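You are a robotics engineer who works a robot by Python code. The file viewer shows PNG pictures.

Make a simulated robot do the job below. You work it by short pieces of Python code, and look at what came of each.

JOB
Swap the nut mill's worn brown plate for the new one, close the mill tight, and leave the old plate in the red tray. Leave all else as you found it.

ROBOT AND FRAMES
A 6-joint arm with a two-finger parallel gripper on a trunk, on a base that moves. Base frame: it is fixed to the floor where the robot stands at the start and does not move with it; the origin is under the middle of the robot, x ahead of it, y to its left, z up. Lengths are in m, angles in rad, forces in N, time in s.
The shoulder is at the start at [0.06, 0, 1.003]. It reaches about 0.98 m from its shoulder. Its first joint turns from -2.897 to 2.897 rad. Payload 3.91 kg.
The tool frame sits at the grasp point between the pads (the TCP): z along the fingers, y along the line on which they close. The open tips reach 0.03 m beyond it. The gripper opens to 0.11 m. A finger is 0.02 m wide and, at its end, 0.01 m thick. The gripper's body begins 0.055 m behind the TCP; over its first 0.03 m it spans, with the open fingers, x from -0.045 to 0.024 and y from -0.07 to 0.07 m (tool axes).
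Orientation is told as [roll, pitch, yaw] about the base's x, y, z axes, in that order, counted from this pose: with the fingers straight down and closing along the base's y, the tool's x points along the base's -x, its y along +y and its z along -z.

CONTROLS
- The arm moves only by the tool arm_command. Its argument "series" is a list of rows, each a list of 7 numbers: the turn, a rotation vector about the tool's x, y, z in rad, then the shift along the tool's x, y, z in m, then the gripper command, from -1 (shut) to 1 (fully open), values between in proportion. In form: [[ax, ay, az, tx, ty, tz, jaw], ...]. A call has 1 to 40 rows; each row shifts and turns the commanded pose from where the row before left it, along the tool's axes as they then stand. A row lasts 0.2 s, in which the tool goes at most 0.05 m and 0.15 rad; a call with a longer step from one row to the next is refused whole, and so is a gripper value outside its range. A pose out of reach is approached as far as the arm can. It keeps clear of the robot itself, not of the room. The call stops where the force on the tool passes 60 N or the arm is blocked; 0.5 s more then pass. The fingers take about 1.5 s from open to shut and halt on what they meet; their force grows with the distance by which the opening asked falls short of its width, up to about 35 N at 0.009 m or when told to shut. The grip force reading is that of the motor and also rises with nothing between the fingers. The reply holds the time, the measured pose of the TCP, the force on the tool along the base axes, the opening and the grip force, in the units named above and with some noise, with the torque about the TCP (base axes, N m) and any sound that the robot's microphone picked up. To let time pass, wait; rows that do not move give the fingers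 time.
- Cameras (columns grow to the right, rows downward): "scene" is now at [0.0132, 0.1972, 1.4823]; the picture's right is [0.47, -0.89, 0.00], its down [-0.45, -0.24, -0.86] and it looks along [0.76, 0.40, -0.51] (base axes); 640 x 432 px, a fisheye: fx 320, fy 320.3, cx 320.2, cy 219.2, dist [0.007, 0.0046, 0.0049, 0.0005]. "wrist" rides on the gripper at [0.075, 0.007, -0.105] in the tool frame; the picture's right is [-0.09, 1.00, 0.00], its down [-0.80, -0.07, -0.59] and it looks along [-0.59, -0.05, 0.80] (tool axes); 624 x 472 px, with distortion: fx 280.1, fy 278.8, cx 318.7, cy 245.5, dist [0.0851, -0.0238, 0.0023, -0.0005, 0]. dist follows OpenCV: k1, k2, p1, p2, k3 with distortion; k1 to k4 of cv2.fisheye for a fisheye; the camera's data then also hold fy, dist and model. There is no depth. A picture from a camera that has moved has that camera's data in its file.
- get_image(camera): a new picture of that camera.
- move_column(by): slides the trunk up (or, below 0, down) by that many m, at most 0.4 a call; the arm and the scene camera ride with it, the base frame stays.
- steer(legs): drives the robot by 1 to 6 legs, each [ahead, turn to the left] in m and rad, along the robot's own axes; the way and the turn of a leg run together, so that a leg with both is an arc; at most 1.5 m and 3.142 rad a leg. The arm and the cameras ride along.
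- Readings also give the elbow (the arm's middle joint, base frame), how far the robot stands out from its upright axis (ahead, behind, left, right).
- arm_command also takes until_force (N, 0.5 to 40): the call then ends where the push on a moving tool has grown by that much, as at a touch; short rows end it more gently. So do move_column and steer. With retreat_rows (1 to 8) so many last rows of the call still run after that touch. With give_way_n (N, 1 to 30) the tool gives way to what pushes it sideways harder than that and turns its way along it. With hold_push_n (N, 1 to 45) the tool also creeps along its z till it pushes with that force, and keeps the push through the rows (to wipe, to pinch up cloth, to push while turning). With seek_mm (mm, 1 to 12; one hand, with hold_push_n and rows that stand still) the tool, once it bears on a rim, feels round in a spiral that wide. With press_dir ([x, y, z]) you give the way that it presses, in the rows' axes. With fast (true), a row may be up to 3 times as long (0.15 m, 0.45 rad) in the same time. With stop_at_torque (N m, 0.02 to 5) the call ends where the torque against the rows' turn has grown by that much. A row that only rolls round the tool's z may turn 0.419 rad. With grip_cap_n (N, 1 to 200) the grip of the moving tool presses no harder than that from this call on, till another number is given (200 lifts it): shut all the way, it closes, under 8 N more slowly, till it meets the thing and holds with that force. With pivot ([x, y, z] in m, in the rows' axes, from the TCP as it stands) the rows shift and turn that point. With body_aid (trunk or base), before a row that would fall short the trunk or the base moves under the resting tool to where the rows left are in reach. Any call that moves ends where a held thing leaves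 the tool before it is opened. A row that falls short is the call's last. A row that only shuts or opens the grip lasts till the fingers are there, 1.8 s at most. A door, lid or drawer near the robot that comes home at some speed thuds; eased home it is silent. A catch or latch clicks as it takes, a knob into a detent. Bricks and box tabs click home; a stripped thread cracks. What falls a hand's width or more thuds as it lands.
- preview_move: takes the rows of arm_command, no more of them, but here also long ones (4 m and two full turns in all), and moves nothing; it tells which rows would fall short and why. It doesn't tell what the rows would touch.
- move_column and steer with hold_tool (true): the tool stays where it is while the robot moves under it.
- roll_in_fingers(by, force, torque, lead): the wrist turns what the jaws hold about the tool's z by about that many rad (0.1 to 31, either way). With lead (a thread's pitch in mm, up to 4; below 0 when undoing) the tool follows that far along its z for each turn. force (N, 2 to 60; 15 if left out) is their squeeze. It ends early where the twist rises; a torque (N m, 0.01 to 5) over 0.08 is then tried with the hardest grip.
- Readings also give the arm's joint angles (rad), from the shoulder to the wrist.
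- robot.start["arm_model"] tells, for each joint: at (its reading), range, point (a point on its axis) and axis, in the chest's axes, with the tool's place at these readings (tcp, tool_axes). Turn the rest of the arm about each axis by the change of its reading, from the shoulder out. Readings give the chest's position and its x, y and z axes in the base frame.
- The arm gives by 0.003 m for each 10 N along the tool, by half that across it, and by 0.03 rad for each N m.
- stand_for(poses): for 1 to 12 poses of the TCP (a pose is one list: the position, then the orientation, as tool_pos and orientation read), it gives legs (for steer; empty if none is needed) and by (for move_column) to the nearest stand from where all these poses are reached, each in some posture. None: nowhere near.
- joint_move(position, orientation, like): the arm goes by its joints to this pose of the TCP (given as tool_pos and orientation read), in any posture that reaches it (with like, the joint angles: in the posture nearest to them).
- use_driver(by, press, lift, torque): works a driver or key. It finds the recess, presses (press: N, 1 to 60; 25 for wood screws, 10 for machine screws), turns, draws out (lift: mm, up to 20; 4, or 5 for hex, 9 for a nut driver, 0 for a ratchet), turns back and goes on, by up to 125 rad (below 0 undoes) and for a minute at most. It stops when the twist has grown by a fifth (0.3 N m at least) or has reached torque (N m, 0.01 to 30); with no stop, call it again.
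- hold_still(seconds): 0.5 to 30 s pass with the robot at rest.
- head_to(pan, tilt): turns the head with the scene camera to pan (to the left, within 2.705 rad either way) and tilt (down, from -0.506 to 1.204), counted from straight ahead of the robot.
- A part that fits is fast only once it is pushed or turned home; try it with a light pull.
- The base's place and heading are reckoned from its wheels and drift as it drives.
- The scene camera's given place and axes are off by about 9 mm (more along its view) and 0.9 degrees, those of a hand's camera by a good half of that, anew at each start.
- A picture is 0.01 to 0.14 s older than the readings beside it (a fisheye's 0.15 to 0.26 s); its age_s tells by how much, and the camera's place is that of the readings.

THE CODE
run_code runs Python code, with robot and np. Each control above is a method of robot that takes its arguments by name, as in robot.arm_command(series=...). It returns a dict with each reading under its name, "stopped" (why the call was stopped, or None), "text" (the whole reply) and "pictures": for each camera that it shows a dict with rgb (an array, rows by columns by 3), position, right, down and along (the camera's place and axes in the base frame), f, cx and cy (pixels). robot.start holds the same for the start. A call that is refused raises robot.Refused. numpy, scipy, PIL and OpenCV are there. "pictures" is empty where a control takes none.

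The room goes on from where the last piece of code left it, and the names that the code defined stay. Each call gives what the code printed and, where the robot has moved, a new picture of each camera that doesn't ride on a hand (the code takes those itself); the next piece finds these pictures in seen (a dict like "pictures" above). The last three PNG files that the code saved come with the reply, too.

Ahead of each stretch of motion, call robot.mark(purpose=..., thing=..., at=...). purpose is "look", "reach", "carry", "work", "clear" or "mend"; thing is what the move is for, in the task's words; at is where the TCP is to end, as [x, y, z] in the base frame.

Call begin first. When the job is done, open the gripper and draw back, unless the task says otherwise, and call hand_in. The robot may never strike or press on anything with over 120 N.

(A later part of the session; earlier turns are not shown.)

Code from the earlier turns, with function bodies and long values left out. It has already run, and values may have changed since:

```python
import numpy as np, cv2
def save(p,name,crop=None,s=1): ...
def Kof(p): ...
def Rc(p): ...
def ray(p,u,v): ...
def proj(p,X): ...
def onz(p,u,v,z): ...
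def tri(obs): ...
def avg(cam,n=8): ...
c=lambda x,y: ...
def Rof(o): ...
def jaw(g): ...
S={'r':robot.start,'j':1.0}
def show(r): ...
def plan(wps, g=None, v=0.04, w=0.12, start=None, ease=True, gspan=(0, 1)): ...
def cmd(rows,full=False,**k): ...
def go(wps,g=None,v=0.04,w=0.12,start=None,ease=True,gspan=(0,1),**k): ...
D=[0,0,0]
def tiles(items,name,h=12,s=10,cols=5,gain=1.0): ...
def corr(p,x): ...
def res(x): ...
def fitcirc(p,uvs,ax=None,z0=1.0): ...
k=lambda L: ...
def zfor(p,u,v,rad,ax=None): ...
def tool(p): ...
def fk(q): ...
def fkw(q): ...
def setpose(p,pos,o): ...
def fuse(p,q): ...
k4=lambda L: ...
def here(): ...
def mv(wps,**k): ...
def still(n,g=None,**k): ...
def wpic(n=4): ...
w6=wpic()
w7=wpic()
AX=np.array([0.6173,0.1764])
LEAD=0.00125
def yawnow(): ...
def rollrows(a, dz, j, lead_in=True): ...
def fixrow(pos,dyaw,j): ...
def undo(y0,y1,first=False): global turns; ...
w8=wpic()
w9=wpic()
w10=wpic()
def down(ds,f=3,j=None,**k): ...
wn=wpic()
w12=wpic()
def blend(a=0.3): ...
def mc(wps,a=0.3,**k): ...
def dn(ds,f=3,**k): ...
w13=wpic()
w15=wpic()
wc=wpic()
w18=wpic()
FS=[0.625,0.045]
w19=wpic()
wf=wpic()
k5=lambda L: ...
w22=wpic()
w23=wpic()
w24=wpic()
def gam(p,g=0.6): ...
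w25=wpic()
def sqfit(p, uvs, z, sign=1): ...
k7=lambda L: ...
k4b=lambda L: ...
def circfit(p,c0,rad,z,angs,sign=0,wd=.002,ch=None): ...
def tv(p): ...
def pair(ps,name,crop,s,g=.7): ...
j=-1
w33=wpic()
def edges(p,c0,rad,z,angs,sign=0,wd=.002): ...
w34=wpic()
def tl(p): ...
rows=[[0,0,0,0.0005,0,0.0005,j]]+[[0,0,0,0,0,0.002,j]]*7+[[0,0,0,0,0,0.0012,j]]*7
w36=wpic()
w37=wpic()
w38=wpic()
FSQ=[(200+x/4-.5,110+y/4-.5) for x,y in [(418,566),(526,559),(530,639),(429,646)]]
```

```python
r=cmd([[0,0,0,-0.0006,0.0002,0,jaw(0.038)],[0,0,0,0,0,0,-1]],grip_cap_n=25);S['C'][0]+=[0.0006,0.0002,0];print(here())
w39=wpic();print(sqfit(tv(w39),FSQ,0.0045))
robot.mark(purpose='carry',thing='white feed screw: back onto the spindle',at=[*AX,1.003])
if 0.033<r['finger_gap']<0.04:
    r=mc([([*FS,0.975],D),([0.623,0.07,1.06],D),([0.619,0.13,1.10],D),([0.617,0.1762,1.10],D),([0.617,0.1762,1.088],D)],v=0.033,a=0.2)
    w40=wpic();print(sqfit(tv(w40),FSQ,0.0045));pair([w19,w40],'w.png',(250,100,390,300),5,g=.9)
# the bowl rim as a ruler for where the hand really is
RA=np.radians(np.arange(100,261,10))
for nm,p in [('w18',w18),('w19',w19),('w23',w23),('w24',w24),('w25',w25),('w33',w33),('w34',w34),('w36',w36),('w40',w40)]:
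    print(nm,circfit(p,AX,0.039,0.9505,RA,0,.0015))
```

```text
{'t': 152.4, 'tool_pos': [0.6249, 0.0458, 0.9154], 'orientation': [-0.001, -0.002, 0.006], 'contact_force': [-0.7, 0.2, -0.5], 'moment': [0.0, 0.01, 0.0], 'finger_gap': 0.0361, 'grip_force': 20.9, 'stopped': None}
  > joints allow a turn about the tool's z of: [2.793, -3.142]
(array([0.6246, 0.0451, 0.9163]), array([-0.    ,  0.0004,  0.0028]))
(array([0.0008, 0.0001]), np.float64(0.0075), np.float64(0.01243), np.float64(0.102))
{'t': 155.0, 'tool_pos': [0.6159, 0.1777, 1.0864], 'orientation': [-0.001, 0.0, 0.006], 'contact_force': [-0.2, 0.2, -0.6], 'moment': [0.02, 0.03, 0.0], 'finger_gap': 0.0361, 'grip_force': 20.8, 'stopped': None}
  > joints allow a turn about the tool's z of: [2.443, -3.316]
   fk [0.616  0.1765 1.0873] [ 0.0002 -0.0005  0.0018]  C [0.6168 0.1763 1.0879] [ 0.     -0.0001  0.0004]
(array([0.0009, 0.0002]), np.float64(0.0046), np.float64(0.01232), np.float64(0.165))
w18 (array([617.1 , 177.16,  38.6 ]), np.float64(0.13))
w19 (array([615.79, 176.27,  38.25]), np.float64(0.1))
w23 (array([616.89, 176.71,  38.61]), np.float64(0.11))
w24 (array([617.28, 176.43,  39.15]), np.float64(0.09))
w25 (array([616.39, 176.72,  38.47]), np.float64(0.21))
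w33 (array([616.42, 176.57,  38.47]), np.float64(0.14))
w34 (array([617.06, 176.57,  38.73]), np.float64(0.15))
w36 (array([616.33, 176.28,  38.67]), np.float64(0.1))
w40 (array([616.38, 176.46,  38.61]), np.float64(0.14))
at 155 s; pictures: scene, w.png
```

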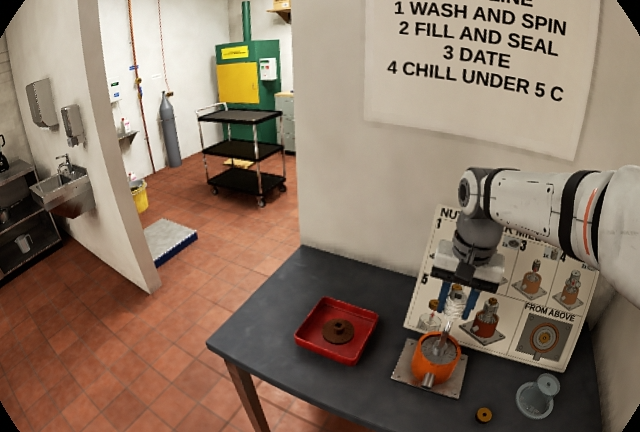

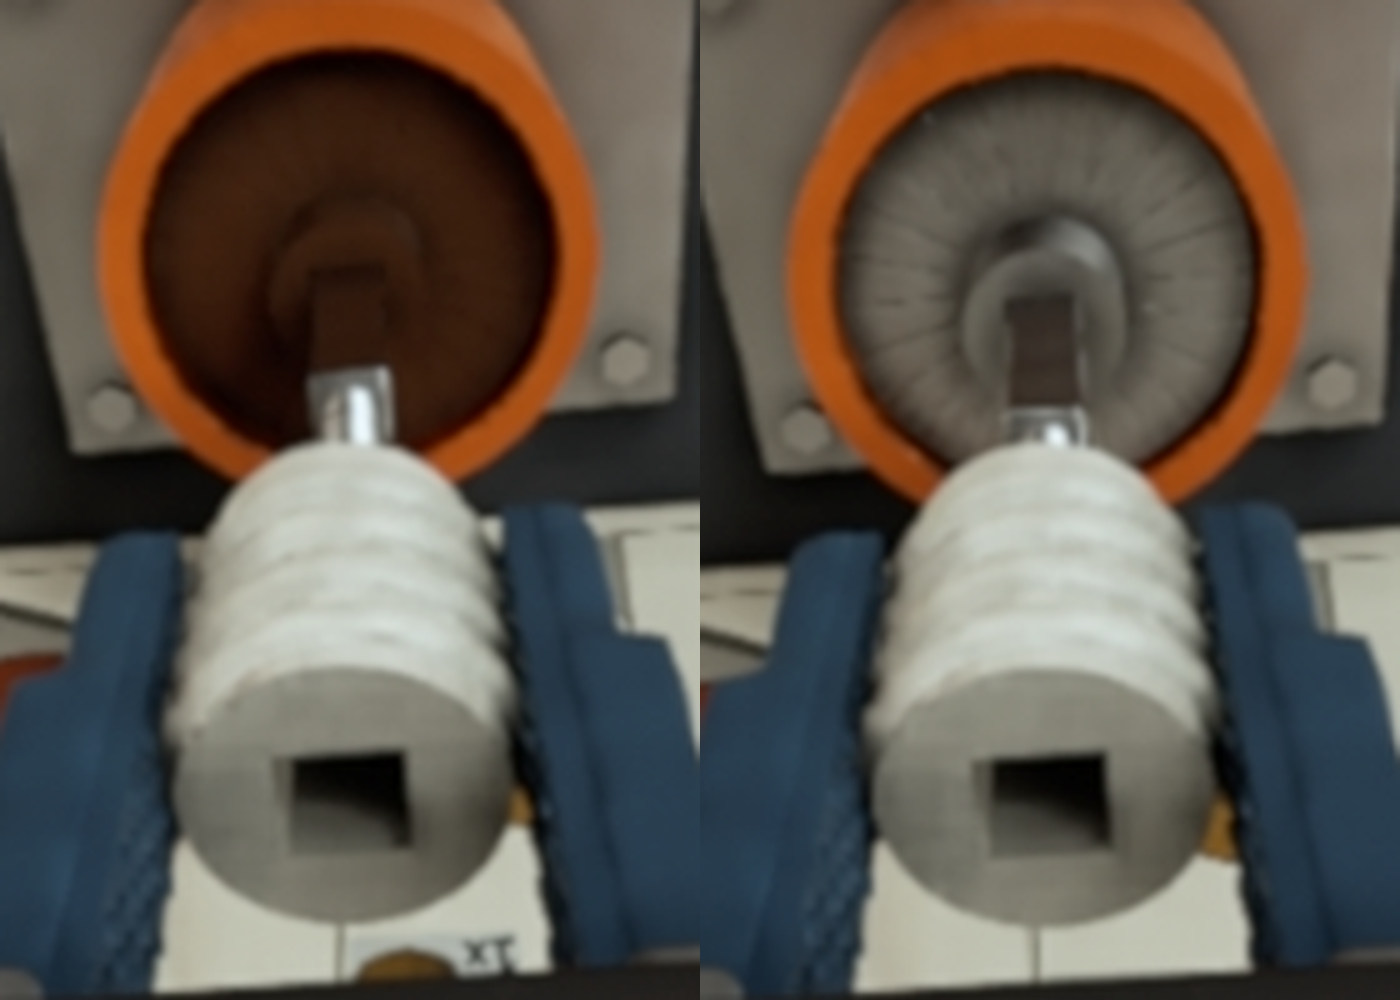

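```python
rows=[[0,0,0,0,-0.0002,0.003,j]]+[[0,0,0,0,0,0.005,j]]*6+[[0,0,0,0,0,0.0012,j]]*8+[[0,0,0,0,0,0.004,j]]*9+[[0,0,0,0,0,0.0015,j]]*7
r=cmd(rows,until_force=4);S['C'][0]+=[0,-0.0002,0];S['C'][0][2]=here()[0][2];print(here())
w41=wpic();pair([w18,w41],'w.png',(250,100,390,300),5,g=.9)
```

```text
{'t': 161.8, 'tool_pos': [0.6162, 0.1773, 1.0016], 'orientation': [-0.001, -0.002, 0.006], 'contact_force': [-0.8, -0.4, 1.0], 'moment': [-0.01, 0.03, 0.05], 'finger_gap': 0.0361, 'grip_force': 21.2, 'stopped': "stopped in row 31: the force on the tool changed by as much as was asked; the commanded pose now lies on the row's line, as far along as the tool got"}
  > joints allow a turn about the tool's z of: [2.443, -3.316]
  > stopped in row 31: the force on the tool changed by as much as was asked; the commanded pose now lies on the row's line, as far along as the tool got
(array([0.617 , 0.1766, 1.0016]), array([-0.0017, -0.0003,  0.0029]))
at 162 s; pictures: scene, w.png
```

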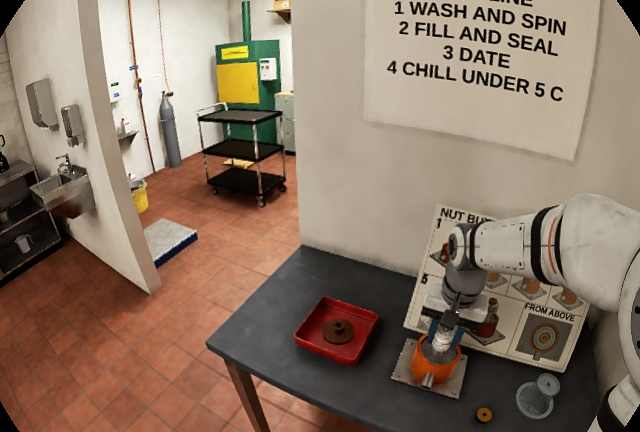

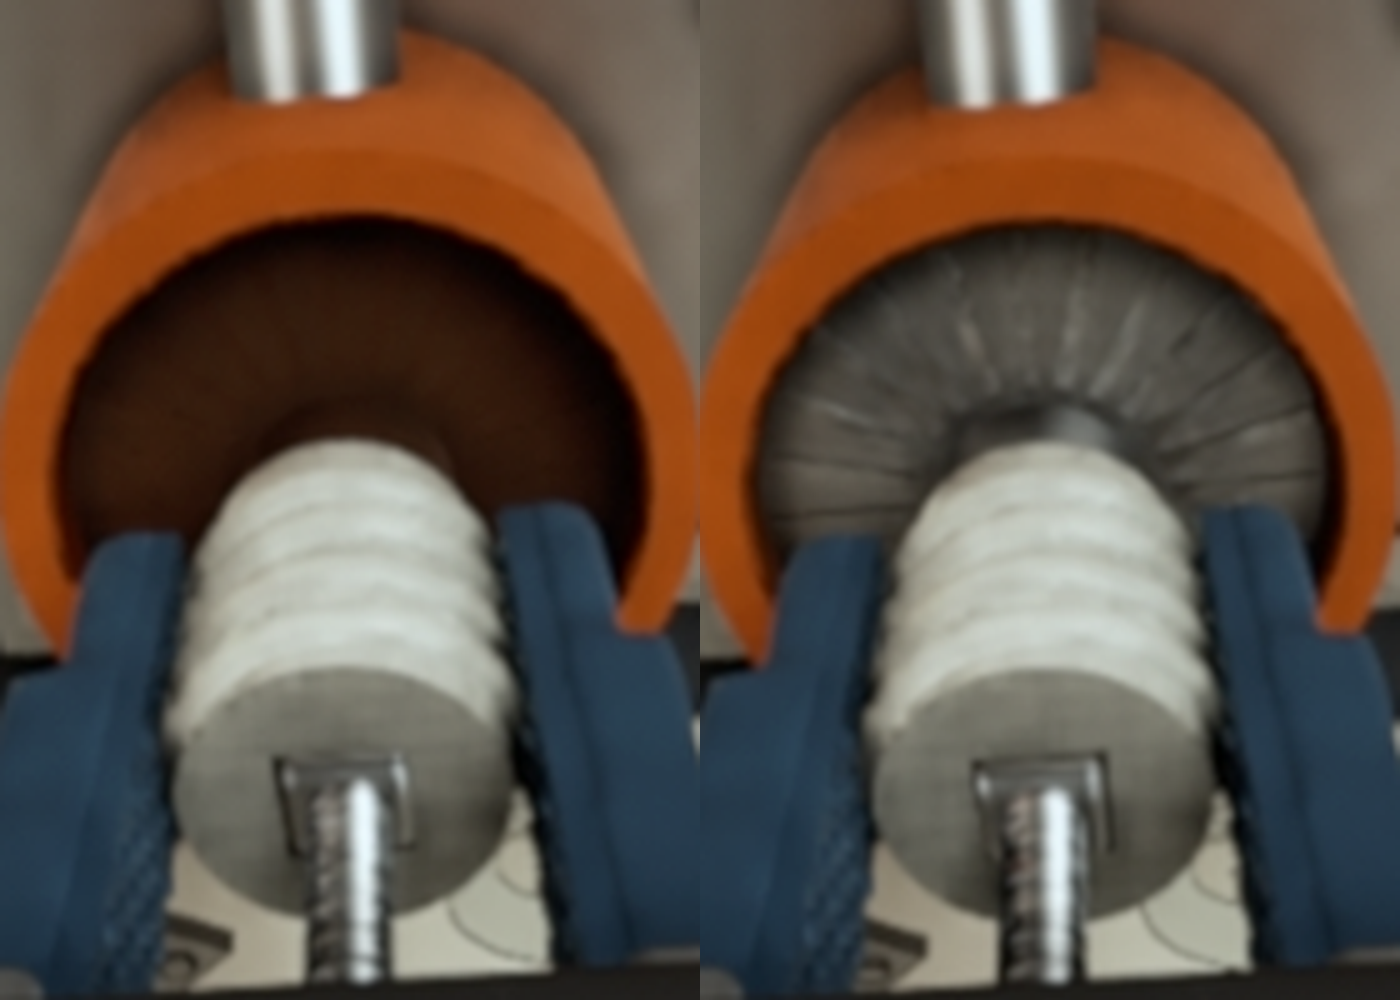

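```python
robot.mark(purpose='clear',thing='white feed screw',at=[*AX,1.002])
r=still(1,g=0.054);blend(0.3)
CV=[0.6054,-0.0701]
robot.mark(purpose='reach',thing='clear cover',at=[*CV,0.953])
r=mc([([0.617,0.176,1.06],D),([0.617,0.172,1.087],D),([0.614,0.10,1.087],D),([0.607,-0.03,1.055],D),([*CV,1.015],D),([*CV,0.962],D)],g=0.074,gspan=(0.2,0.6),v=0.036,a=0.2)
r=mc([([*CV,0.9535],D)],g=0.062,a=0.2)
w42=wpic();pair([wc,w42],'w.png',(245,110,395,295),5,g=.9)
CA=np.radians(np.r_[np.arange(-60,61,10)]);FA=np.radians(np.arange(90,271,10))
def cv(p): print(circfit(tv(p),[0,0],0.027,-0.001,CA,0,.003),circfit(tv(p),[0,0],0.0465,-0.071,FA,0,.003))
for p in (w15,wc,w42): cv(p)
```

```text
{'t': 162.6, 'tool_pos': [0.6162, 0.1774, 1.0013], 'orientation': [-0.001, -0.002, 0.006], 'contact_force': [-0.5, -0.5, 0.3], 'moment': [0.0, -0.01, 0.02], 'finger_gap': 0.0541, 'grip_force': 0.0, 'stopped': None}
  > mean force: [-0.18, 0.19, 0.32]
  > joints allow a turn about the tool's z of: [2.443, -3.316]
   fk [0.617  0.1766 1.0016] [-0.0017 -0.0003  0.0029]
{'t': 165.9, 'tool_pos': [0.606, -0.0691, 0.961], 'orientation': [0.0, 0.003, 0.001], 'contact_force': [0.0, 0.5, -1.1], 'moment': [-0.03, -0.01, 0.0], 'finger_gap': 0.073, 'grip_force': 0.0, 'stopped': None}
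  > joints allow a turn about the tool's z of: [3.142, -2.793]
   fk [ 0.6044 -0.0702  0.9621] [ 0.001   0.0053 -0.0012]  C [ 0.6052 -0.0701  0.962 ] [ 0.0002  0.0011 -0.0002]
{'t': 166.6, 'tool_pos': [0.6055, -0.0682, 0.9526], 'orientation': [0.0, 0.004, 0.001], 'contact_force': [-0.9, 0.4, -1.7], 'moment': [0.01, -0.01, -0.01], 'finger_gap': 0.0621, 'grip_force': 0.0, 'stopped': None}
  > joints allow a turn about the tool's z of: [3.142, -2.793]
   fk [ 0.6053 -0.0704  0.9543] [ 0.0008  0.0043 -0.0032]  C [ 0.6054 -0.0702  0.9537] [ 0.0002  0.0009 -0.0006]
(array([ 3.24, -0.42, 23.08]), np.float64(1.94)) (array([-0.05, -0.39, 46.79]), np.float64(0.09))
(array([-1.55, -2.63, 27.35]), np.float64(2.29)) (array([ 0.01,  0.3 , 46.85]), np.float64(0.07))
(array([-0.8 , -2.81, 27.17]), np.float64(1.99)) (array([ 0.83,  0.43, 46.69]), np.float64(0.06))
at 167 s; pictures: scene, w.png
```

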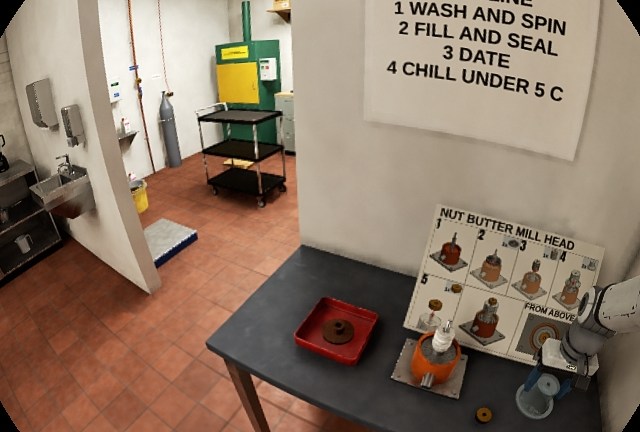

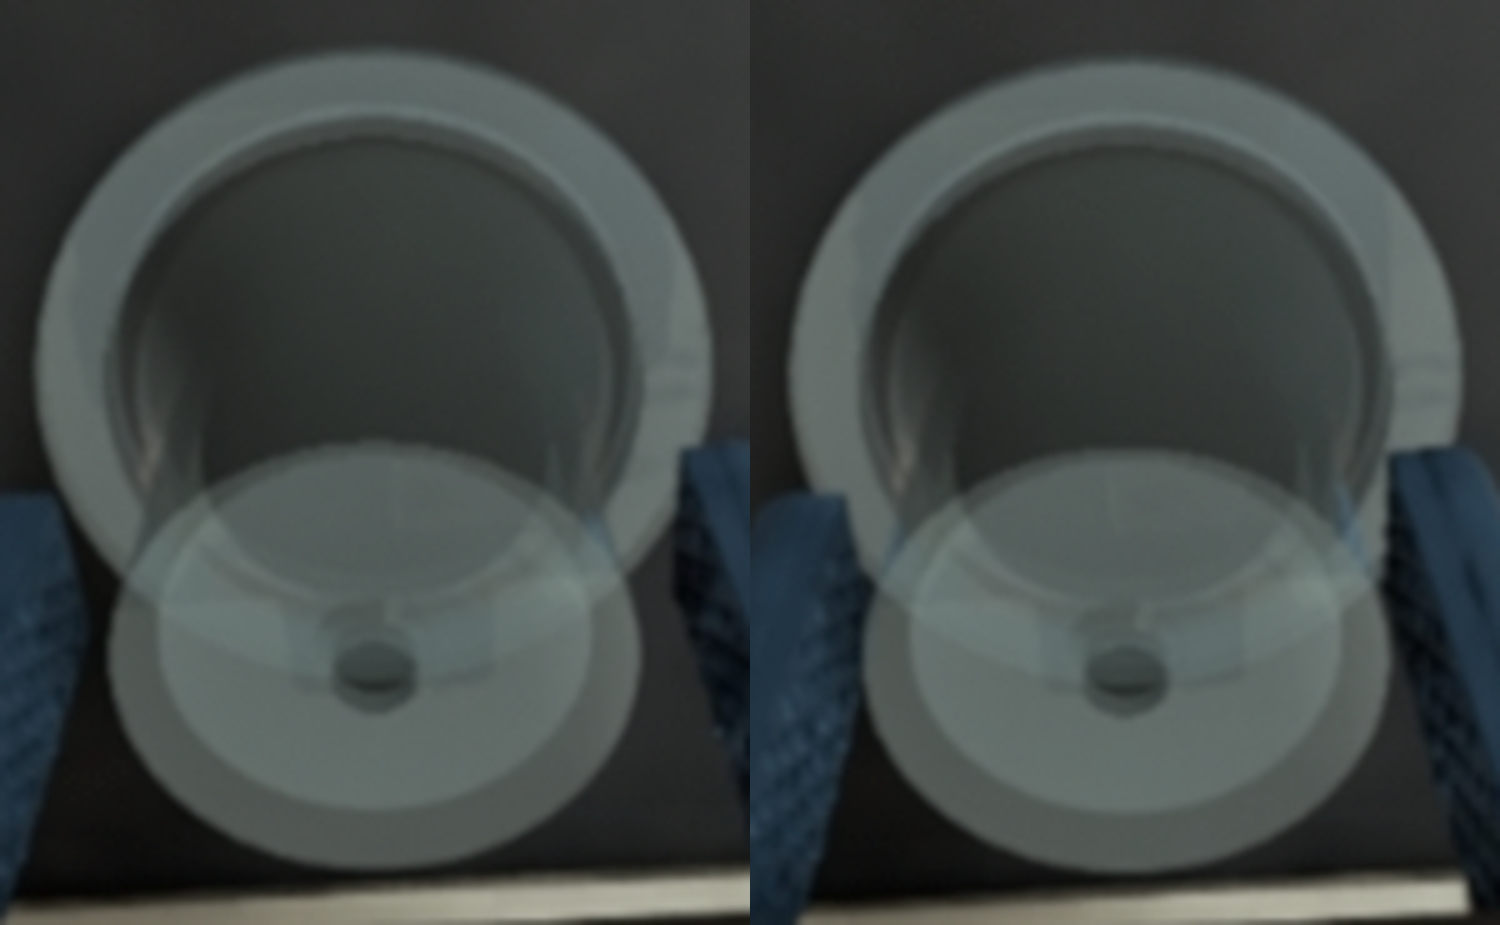

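```python
r=still(1,g=0,grip_cap_n=25)
w43=wpic()
robot.mark(purpose='carry',thing='clear cover: back onto the mill',at=[0.6178,0.1764,1.022])
if 0.05<r['finger_gap']<0.057:
    r=mc([([*CV,1.0],D),([0.607,-0.03,1.08],D),([0.613,0.07,1.135],D),([0.6178,0.1764,1.135],D),([0.6178,0.1764,1.125],D)],v=0.036,a=0.15)
    r=mc([([0.6178,0.1764,1.052],D)],v=0.018,a=0.2)
    w44=wpic();pair([w13,w44],'w.png',(255,180,385,295),6,g=.9);cv(w13);cv(w44)
    pair([w15,w43],'w2.png',(299,225,339,265),14,g=.9)
```

```text
{'t': 167.8, 'tool_pos': [0.6054, -0.0694, 0.9532], 'orientation': [0.001, 0.003, 0.001], 'contact_force': [0.1, -0.7, 1.2], 'moment': [0.03, -0.02, -0.04], 'finger_gap': 0.0538, 'grip_force': 21.1, 'stopped': None}
  > mean force: [0.13, 0.2, 1.17]
  > joints allow a turn about the tool's z of: [3.142, -2.793]
   fk [ 0.6053 -0.0708  0.9547] [ 0.002   0.0031 -0.0026]
{'t': 170.8, 'tool_pos': [0.6198, 0.1789, 1.1259], 'orientation': [0.002, -0.004, 0.002], 'contact_force': [0.1, 0.3, -0.9], 'moment': [0.02, 0.0, -0.03], 'finger_gap': 0.0538, 'grip_force': 20.5, 'stopped': None}
  > joints allow a turn about the tool's z of: [2.443, -3.316]
   fk [0.6188 0.1787 1.1251] [ 0.0011 -0.0024 -0.0012]  C [0.618  0.1768 1.125 ] [ 0.0002 -0.0004 -0.0002]
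{'t': 172.5, 'tool_pos': [0.6184, 0.1764, 1.0501], 'orientation': [0.001, -0.004, 0.002], 'contact_force': [0.4, 0.3, -0.5], 'moment': [-0.02, 0.0, -0.02], 'finger_gap': 0.0538, 'grip_force': 20.9, 'stopped': None}
  > joints allow a turn about the tool's z of: [2.443, -3.316]
   fk [0.618  0.1766 1.0517] [-0.0006 -0.0031 -0.0003]  C [0.6178 0.1764 1.0519] [-0.0001 -0.0006 -0.0001]
(array([ 5.59, -0.34, 23.3 ]), np.float64(1.62)) (array([-0.24, -0.54, 46.7 ]), np.float64(0.63))
(array([ 2.19,  0.02, 25.46]), np.float64(1.5)) (array([-0.76, -0.53, 46.11]), np.float64(0.48))
at 173 s; pictures: scene, w.png, w2.png
```

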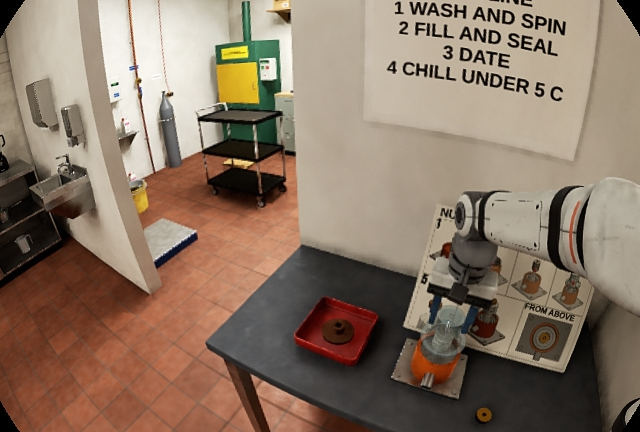

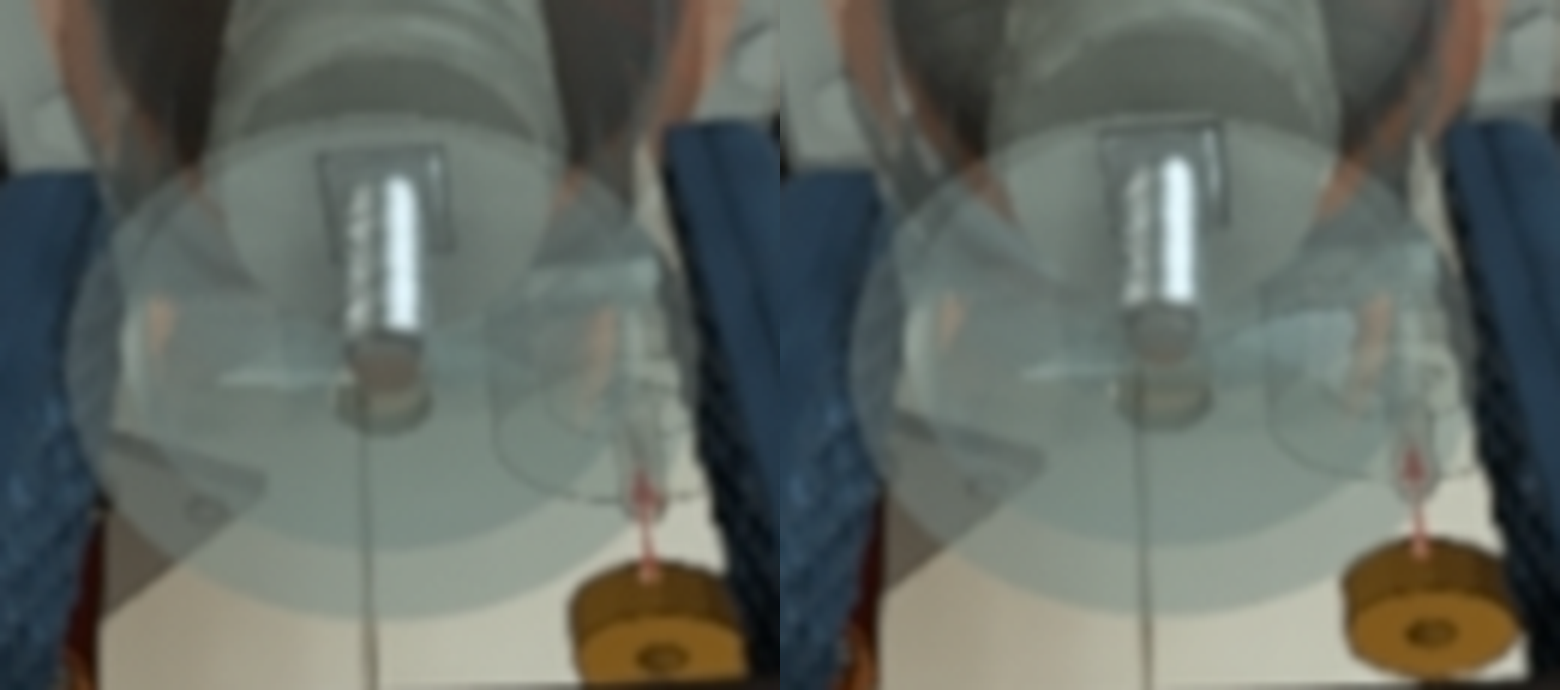

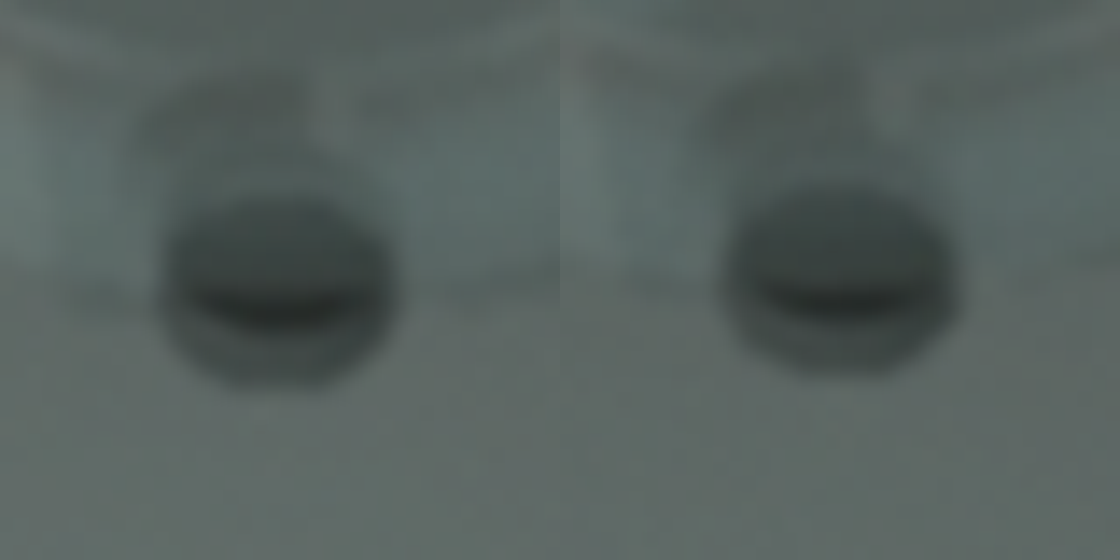

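```python
r=dn([0.002]*6+[0.003]*4+[0.0015]*6,5)
w45=wpic();pair([w12,w45],'w.png',(245,100,395,295),5,g=.9)
```

```text
{'t': 176.3, 'tool_pos': [0.6187, 0.1765, 1.022], 'orientation': [0.004, -0.004, 0.002], 'contact_force': [0.6, -0.1, 1.7], 'moment': [0.06, 0.02, 0.01], 'finger_gap': 0.0538, 'grip_force': 20.6, 'stopped': "stopped in row 16: the force on the tool changed by as much as was asked; the commanded pose now lies on the row's line, as far along as the tool got"}
  > joints allow a turn about the tool's z of: [2.443, -3.316]
  > stopped in row 16: the force on the tool changed by as much as was asked; the commanded pose now lies on the row's line, as far along as the tool got
   fk [0.6184 0.1766 1.0232] [ 0.003  -0.0026 -0.0003]
at 176 s; pictures: scene, w.png
```

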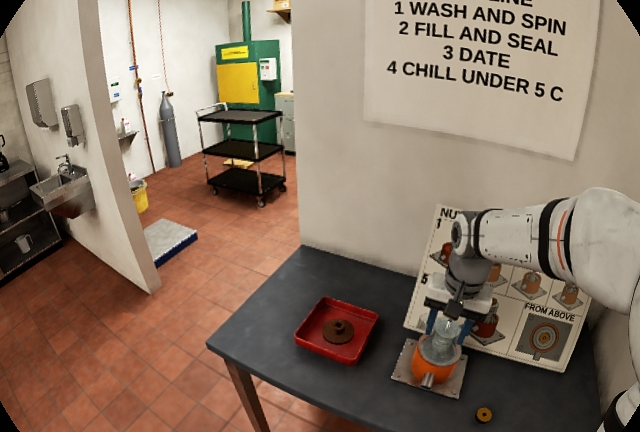

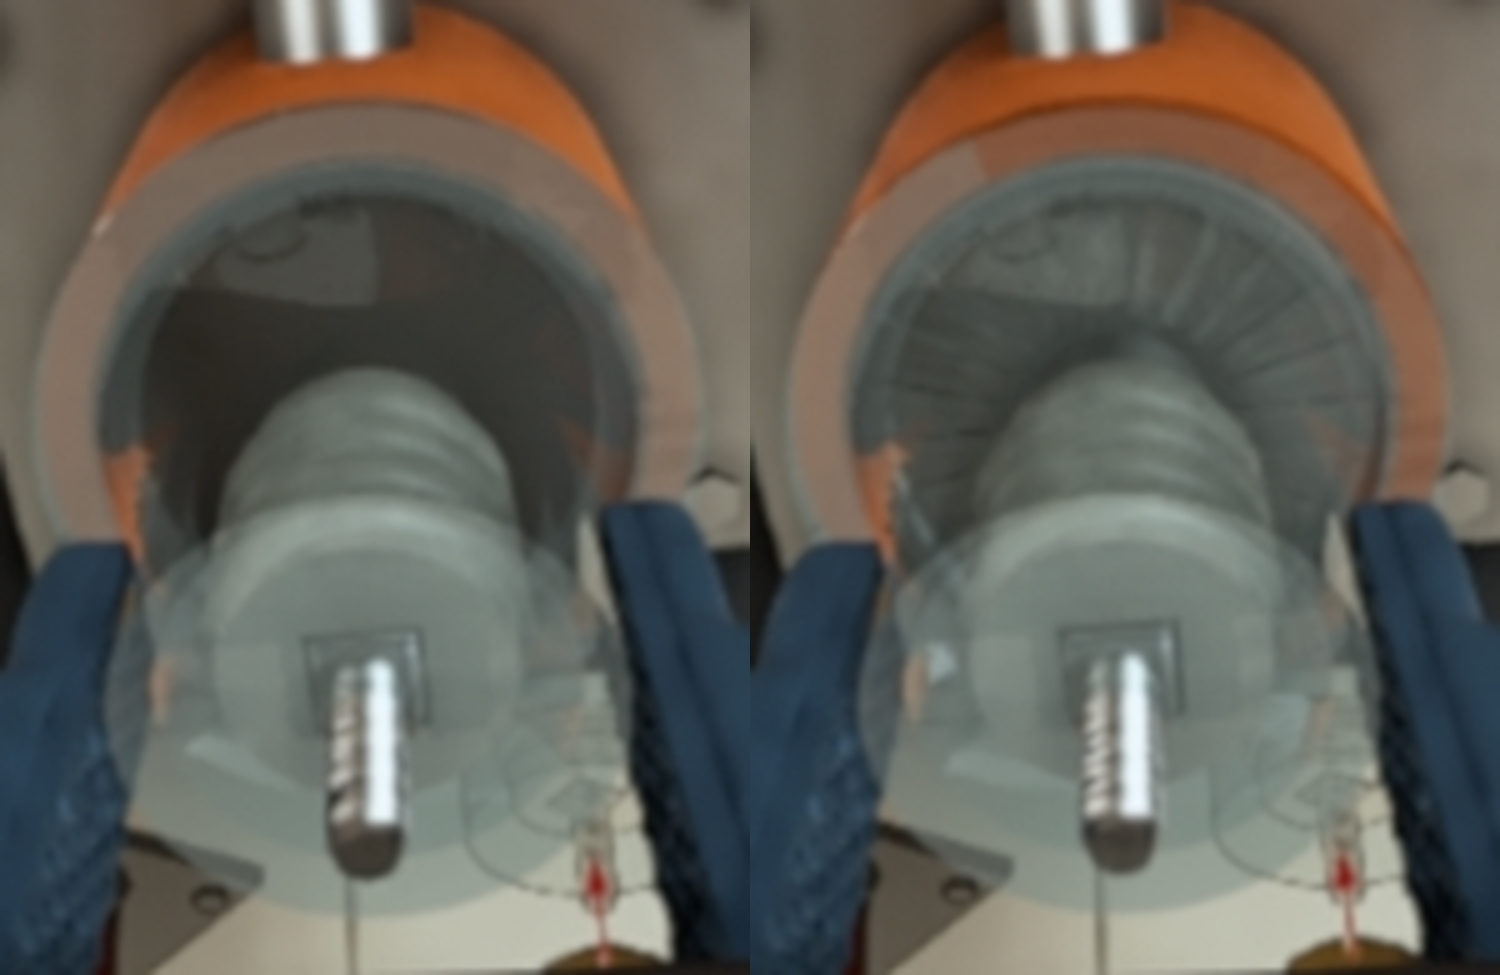

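```python
robot.mark(purpose='clear',thing='clear cover',at=[0.618,0.1765,1.023])
r=still(1,g=0.072);blend(0.3)
NT=[0.5346,0.0416]
robot.mark(purpose='reach',thing='brass nut',at=[*NT,0.912])
r=mc([([0.618,0.1765,1.06],D),([0.615,0.17,1.087],[0,0,0.1]),([0.585,0.12,1.085],[0,0,0.55]),([0.548,0.06,1.04],[0,0,1.15]),([*NT,0.97],[0,0,1.65]),([*NT,0.93],[0,0,1.713])],g=0.046,gspan=(0.3,0.8),w=0.13,a=0.2)
r=mc([([*NT,0.9123],[0,0,1.713])],g=0.038,v=0.01,a=0.2)
w46=wpic();pair([wn,w46],'w.png',(275,190,365,270),8,g=.8)
NA=np.radians(np.arange(0,360,15))
def nv(p): print(circfit(tv(p),[0,0],0.004,-0.02,NA,1,.002),circfit(tv(p),[0,0],0.0157,-0.02,NA,-1,.002))
for p in (w9,w10,wn,w46): nv(p)
```

```text
{'t': 177.1, 'tool_pos': [0.6188, 0.1765, 1.0218], 'orientation': [0.004, -0.004, 0.002], 'contact_force': [0.5, 0.1, 0.0], 'moment': [-0.01, -0.02, -0.01], 'finger_gap': 0.072, 'grip_force': 0.2, 'stopped': None}
  > mean force: [0.16, -0.03, 0.31]
  > joints allow a turn about the tool's z of: [2.443, -3.316]
   fk [0.6184 0.1766 1.0232] [ 0.003  -0.0026 -0.0003]
{'t': 181.0, 'tool_pos': [0.5361, 0.0419, 0.9312], 'orientation': [0.002, -0.001, 1.718], 'contact_force': [0.1, 0.6, 0.0], 'moment': [0.01, 0.0, 0.0], 'finger_gap': 0.0457, 'grip_force': 0.1, 'stopped': None}
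  > joints allow a turn about the tool's z of: [4.538, -1.396]
   fk [0.5361 0.0411 0.9323] [0.0014 0.0012 1.7123]  C [0.5349 0.0415 0.9305] [0.0003 0.0002 1.7129]
{'t': 182.2, 'tool_pos': [0.5355, 0.0413, 0.9119], 'orientation': [0.002, -0.001, 1.716], 'contact_force': [-0.1, -0.5, 0.2], 'moment': [-0.02, 0.01, -0.01], 'finger_gap': 0.0399, 'grip_force': 0.1, 'stopped': None}
  > joints allow a turn about the tool's z of: [4.538, -1.396]
   fk [0.5346 0.0416 0.9131] [0.0014 0.0011 1.7124]  C [0.5346 0.0416 0.9125] [0.0003 0.0002 1.7129]
(array([ 1.4 , -0.05,  4.11]), np.float64(0.05)) (array([-0.94,  0.24, 14.79]), np.float64(1.19))
(array([ 1.43, -0.03,  4.03]), np.float64(0.04)) (array([ 1.43, -0.11, 15.82]), np.float64(0.18))
(array([1.53, 0.02, 4.02]), np.float64(0.05)) (array([ 1.53,  0.09, 15.87]), np.float64(0.16))
(array([0.45, 0.78, 3.98]), np.float64(0.06)) (array([ 0.5 ,  0.79, 15.71]), np.float64(0.08))
at 182 s; pictures: scene, w.png
```

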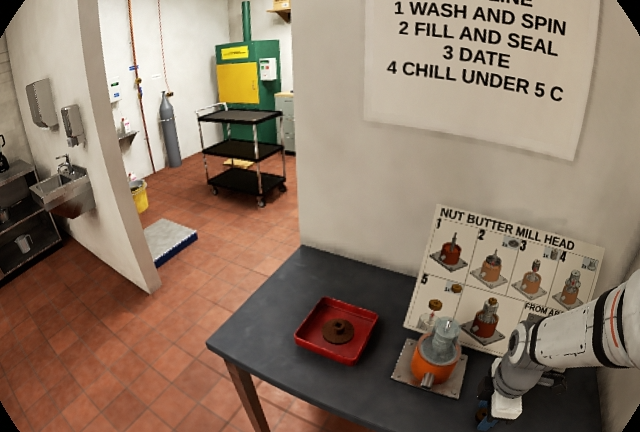

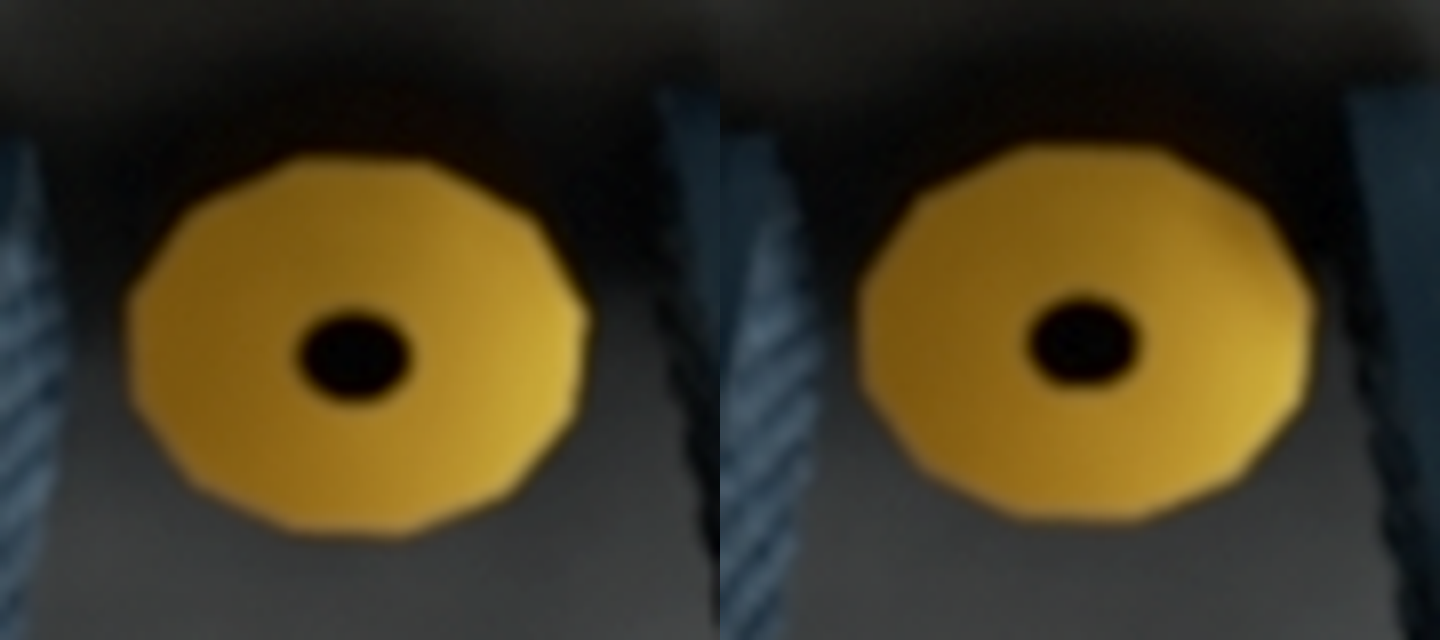

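```python
cs=[(310,143),(445,148),(540,203),(597,297),(590,400),(520,475),(415,523),(298,520),(200,468),(143,380),(137,292),(205,200)]
Pn=np.array([onz(tv(w46),275+x/8-.5,190+y/8-.5,-0.02)[:2] for x,y in cs]);Pn-=Pn.mean(0)
dy=np.angle(-np.mean(np.exp(12j*np.arctan2(Pn[:,1],Pn[:,0]))))/12;print('flat offset',dy)
assert abs(dy)<0.15
r=cmd([[0,0,float(-dy),-0.0003,0.0007,0,jaw(0.034)],[0,0,0,0,0,0,-1]],grip_cap_n=200)
S['C'][0]+=Rof(S['C'][1])@[-0.0003,0.0007,0];S['C'][1][2]+=dy;print(here());nut_pick=here()
w47=wpic();nv(w47)
robot.mark(purpose='carry',thing='brass nut: onto the stud',at=[*AX,1.058])
if 0.028<r['finger_gap']<0.033:
    y=S['C'][1][2]
    r=mc([([*NT,0.96],[0,0,y+0.05]),([0.55,0.06,1.05],[0,0,2.35]),([0.59,0.13,1.095],[0,0,2.9]),([*AX,1.093],[0,0,3.2]),([*AX,1.08],[0,0,3.2])],v=0.035,a=0.25)
    w48=wpic();nv(w48);pair([w9,w48],'w.png',(250,110,390,270),5,g=.8);save(avg('scene',4),'a.png',(410,270,500,360),10)
    for nm,p in [('w6',w6),('w8',w8),('w9',w9),('w48',w48)]: print(nm,circfit(p,AX,0.039,0.9505,RA+3.2,0,.0015))
```

```text
flat offset -0.12303641703610695
{'t': 183.2, 'tool_pos': [0.5351, 0.0418, 0.9118], 'orientation': [0.003, -0.002, 1.591], 'contact_force': [0.0, -0.4, -0.1], 'moment': [0.0, -0.04, -0.01], 'finger_gap': 0.0303, 'grip_force': 34.9, 'stopped': None}
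  > joints allow a turn about the tool's z of: [4.363, -1.571]
(array([0.5345, 0.0425, 0.9131]), array([0.0014, 0.0002, 1.5888]))
(array([0.55, 0.05, 3.99]), np.float64(0.05)) (array([ 0.67, -0.22, 15.71]), np.float64(0.62))
{'t': 187.1, 'tool_pos': [0.6167, 0.177, 1.0747], 'orientation': [0.003, -0.003, -3.082], 'contact_force': [-0.4, -0.1, -1.4], 'moment': [0.02, 0.01, 0.0], 'finger_gap': 0.0303, 'grip_force': 34.9, 'stopped': None}
  > joints allow a turn about the tool's z of: [5.76, -0.175]
   fk [0.6164 0.1761 1.0758] [ 0.0038 -0.0022 -3.0842]  C [0.6171 0.1763 1.079 ] [ 0.0009 -0.0006  3.1997]
(array([0.54, 0.03, 4.04]), np.float64(0.05)) (array([ 1.03,  0.66, 16.35]), np.float64(1.52))
w6 (array([618.18, 176.07,  38.3 ]), np.float64(0.15))
w8 (array([617.93, 176.03,  38.36]), np.float64(0.21))
w9 (array([618.35, 176.38,  38.17]), np.float64(0.22))
w48 (array([617.83, 175.91,  38.52]), np.float64(0.16))
at 187 s; pictures: scene, w.png, a.png
```

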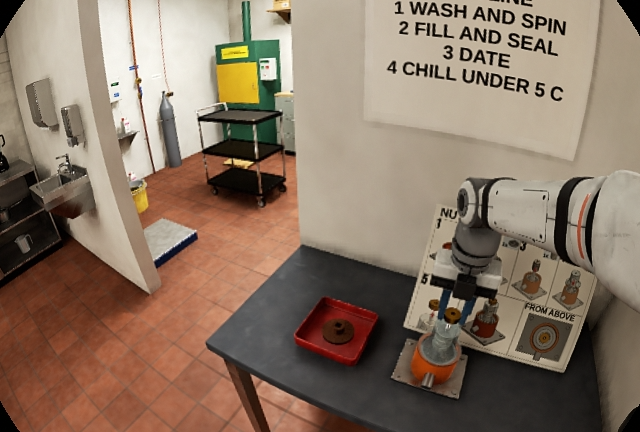

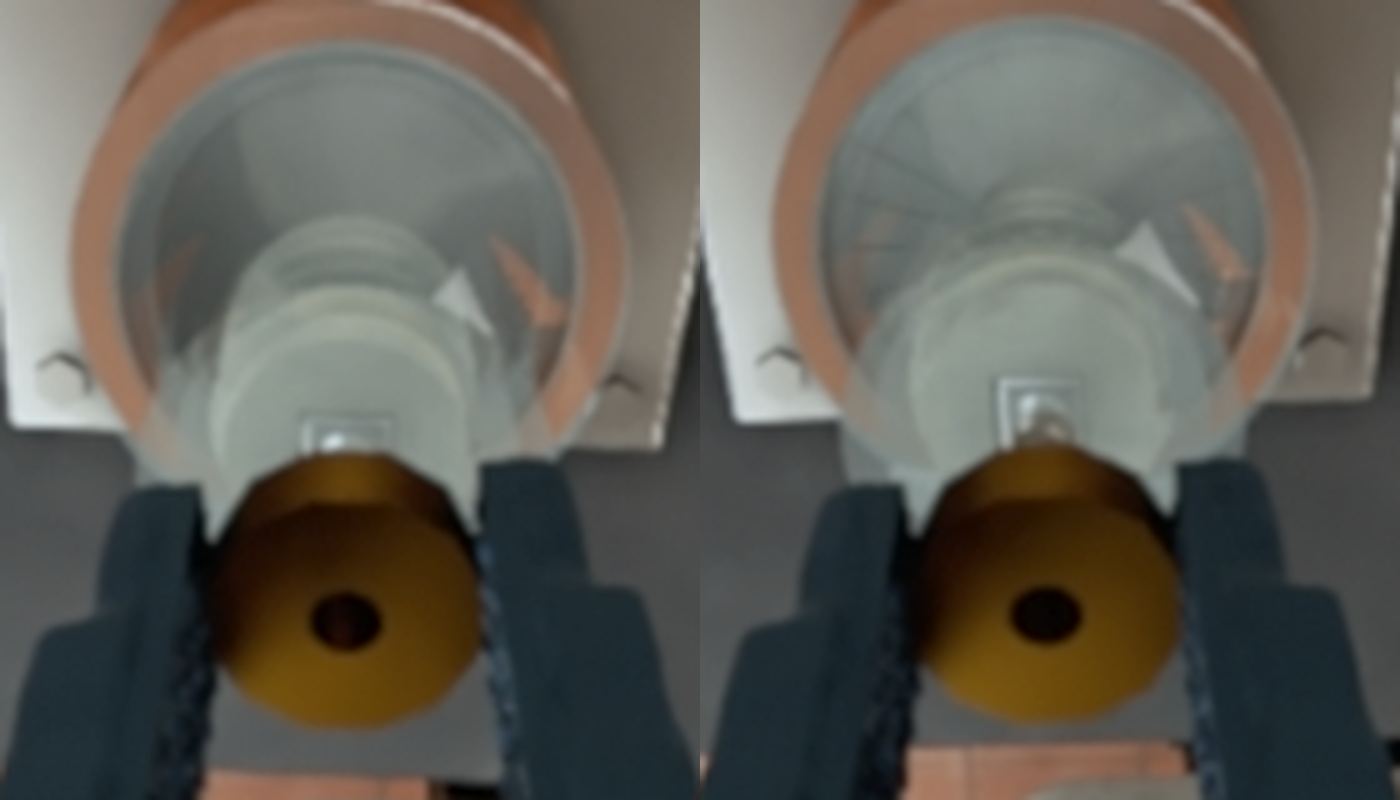

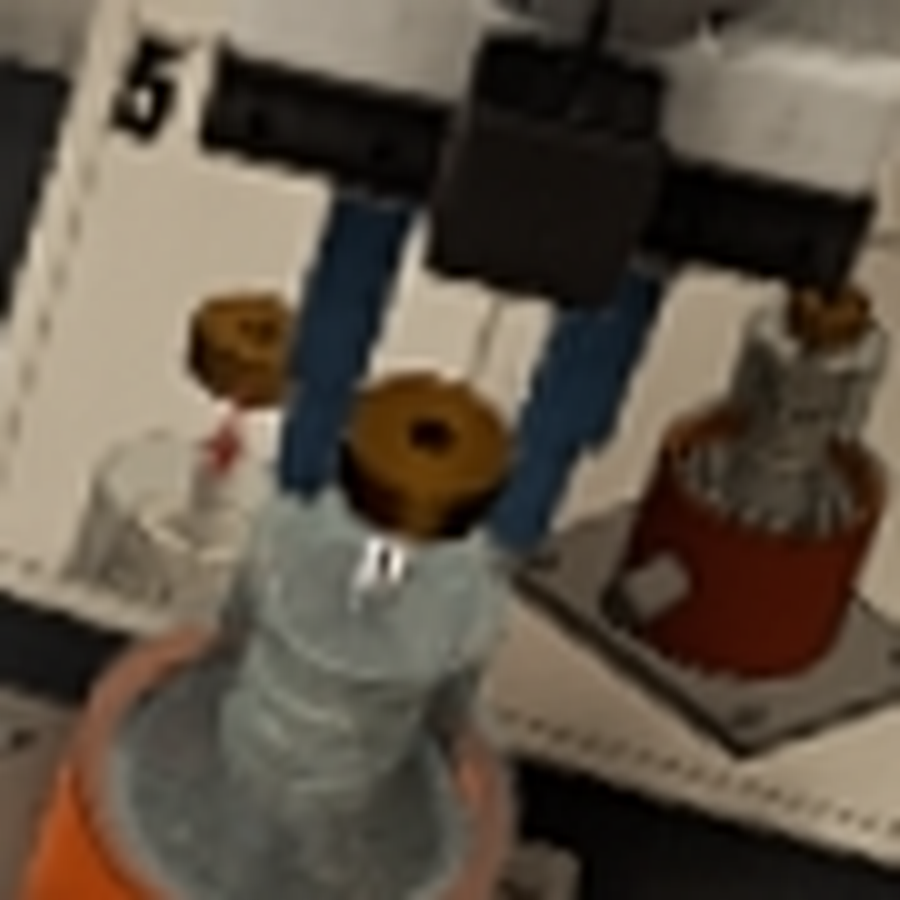

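```python
R=Rof(S['C'][1]);d=R.T@np.array([0.0009,0.0001,0])
rows=[[0,0,0,float(d[0]),float(d[1]),0.0003,j]]+[[0,0,0,0,0,0.001,j]]*6+[[0,0,0,0,0,0.0015,j]]*10
r=cmd(rows,until_force=5);S['C'][0]+=[0.0009,0.0001,0];S['C'][0][2]=here()[0][2];print(here())
w49=wpic();nv(w49);pair([w7,w49],'w.png',(250,110,390,270),5,g=.8)
```

```text
{'t': 190.9, 'tool_pos': [0.6176, 0.1777, 1.0589], 'orientation': [0.003, -0.002, -3.088], 'contact_force': [-0.4, -0.9, -1.4], 'moment': [0.0, 0.02, -0.1], 'finger_gap': 0.0299, 'grip_force': 35.1, 'stopped': "stopped in row 16: the force on the tool changed by as much as was asked; the commanded pose now lies on the row's line, as far along as the tool got"}
  > joints allow a turn about the tool's z of: [5.76, -0.175]
  > stopped in row 16: the force on the tool changed by as much as was asked; the commanded pose now lies on the row's line, as far along as the tool got
(array([0.6177, 0.1767, 1.0597]), array([ 0.0037, -0.0022, -3.0881]))
(array([0.07, 0.06, 4.2 ]), np.float64(0.92)) (array([ 0.3 ,  0.26, 15.79]), np.float64(1.11))
at 191 s; pictures: scene, w.png
```

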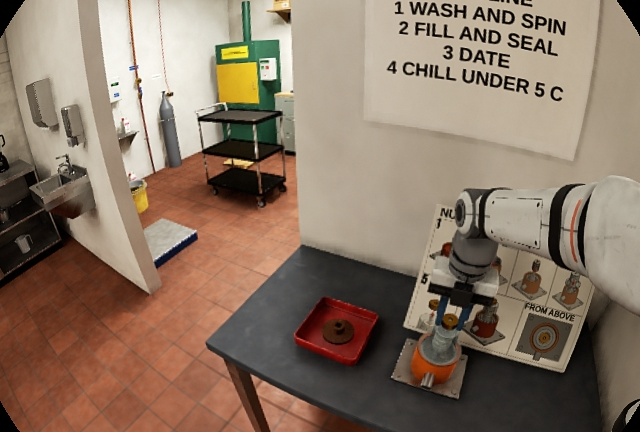

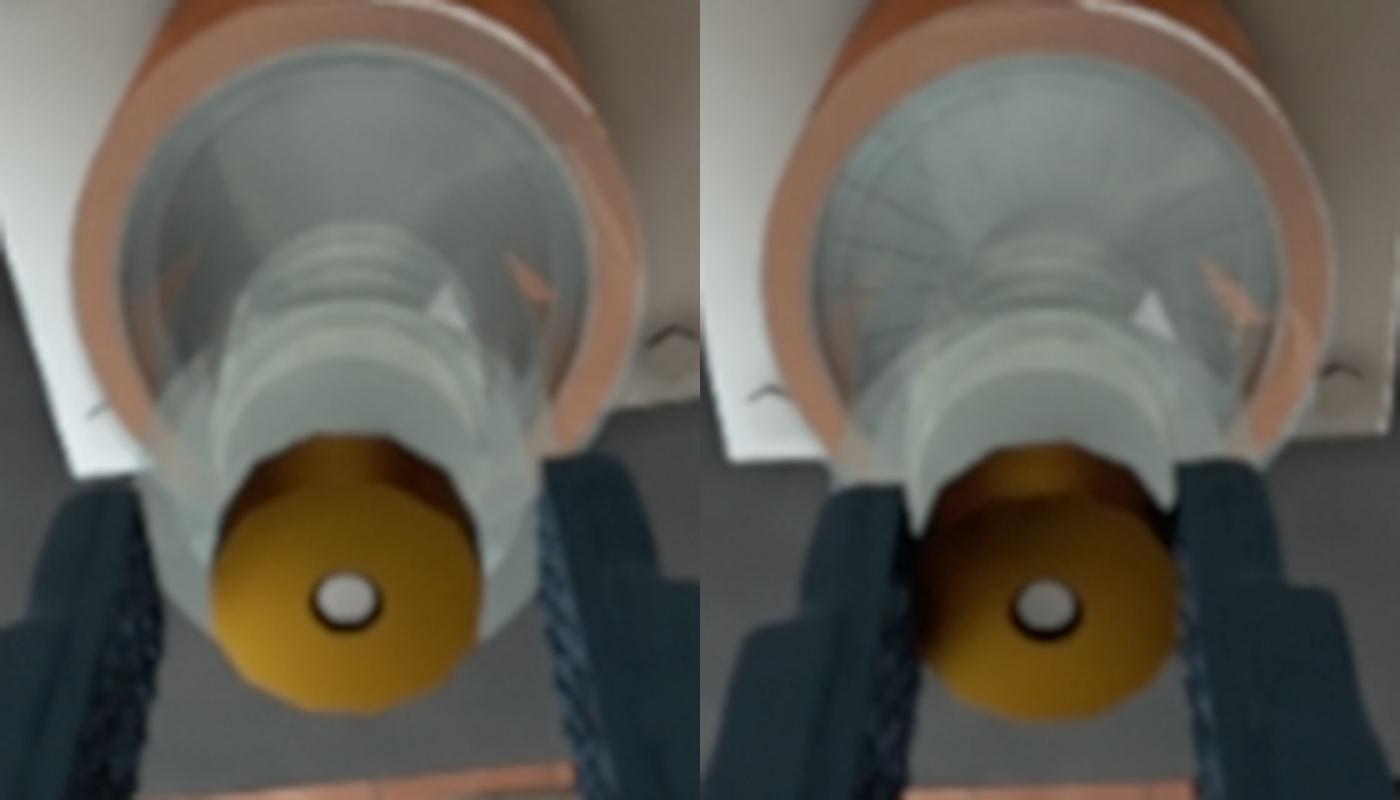

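```python
robot.mark(purpose='work',thing='brass nut: screw it down tight',at=[*AX,1.055])
def rep(r): print(r['t'],r.get('mean force'),r['contact_force'],r['moment'],r['finger_gap'],r['stopped'],*here(),[l for l in r['text'].split('\n') if l.split(':')[0] not in robot.start and not l.startswith(('mean','joints'))])
rows=[[0,0,0.05,0,0,0.0009,-1],[0,0,0.15,0,0,0.0002,-1]]+rollrows(5.4,LEAD*5.4/2/np.pi,-1)+[[0,0,0,0,0,0,-1]]*2
r=robot.arm_command(series=rows,stop_at_torque=0.45);S['r']=r;rep(r)
w50=wpic();pair([w49,w50],'w.png',(275,185,365,265),8,g=.8)
```

```text
194.5 [-1.28, 2.37, 0.67] [-1.3, 2.8, 0.6] [-0.05, 0.03, 0.01] 0.0293 None [0.6178 0.1765 1.0589] [-0.0017  0.0033 -2.4036] []
at 195 s; pictures: scene, w.png
```

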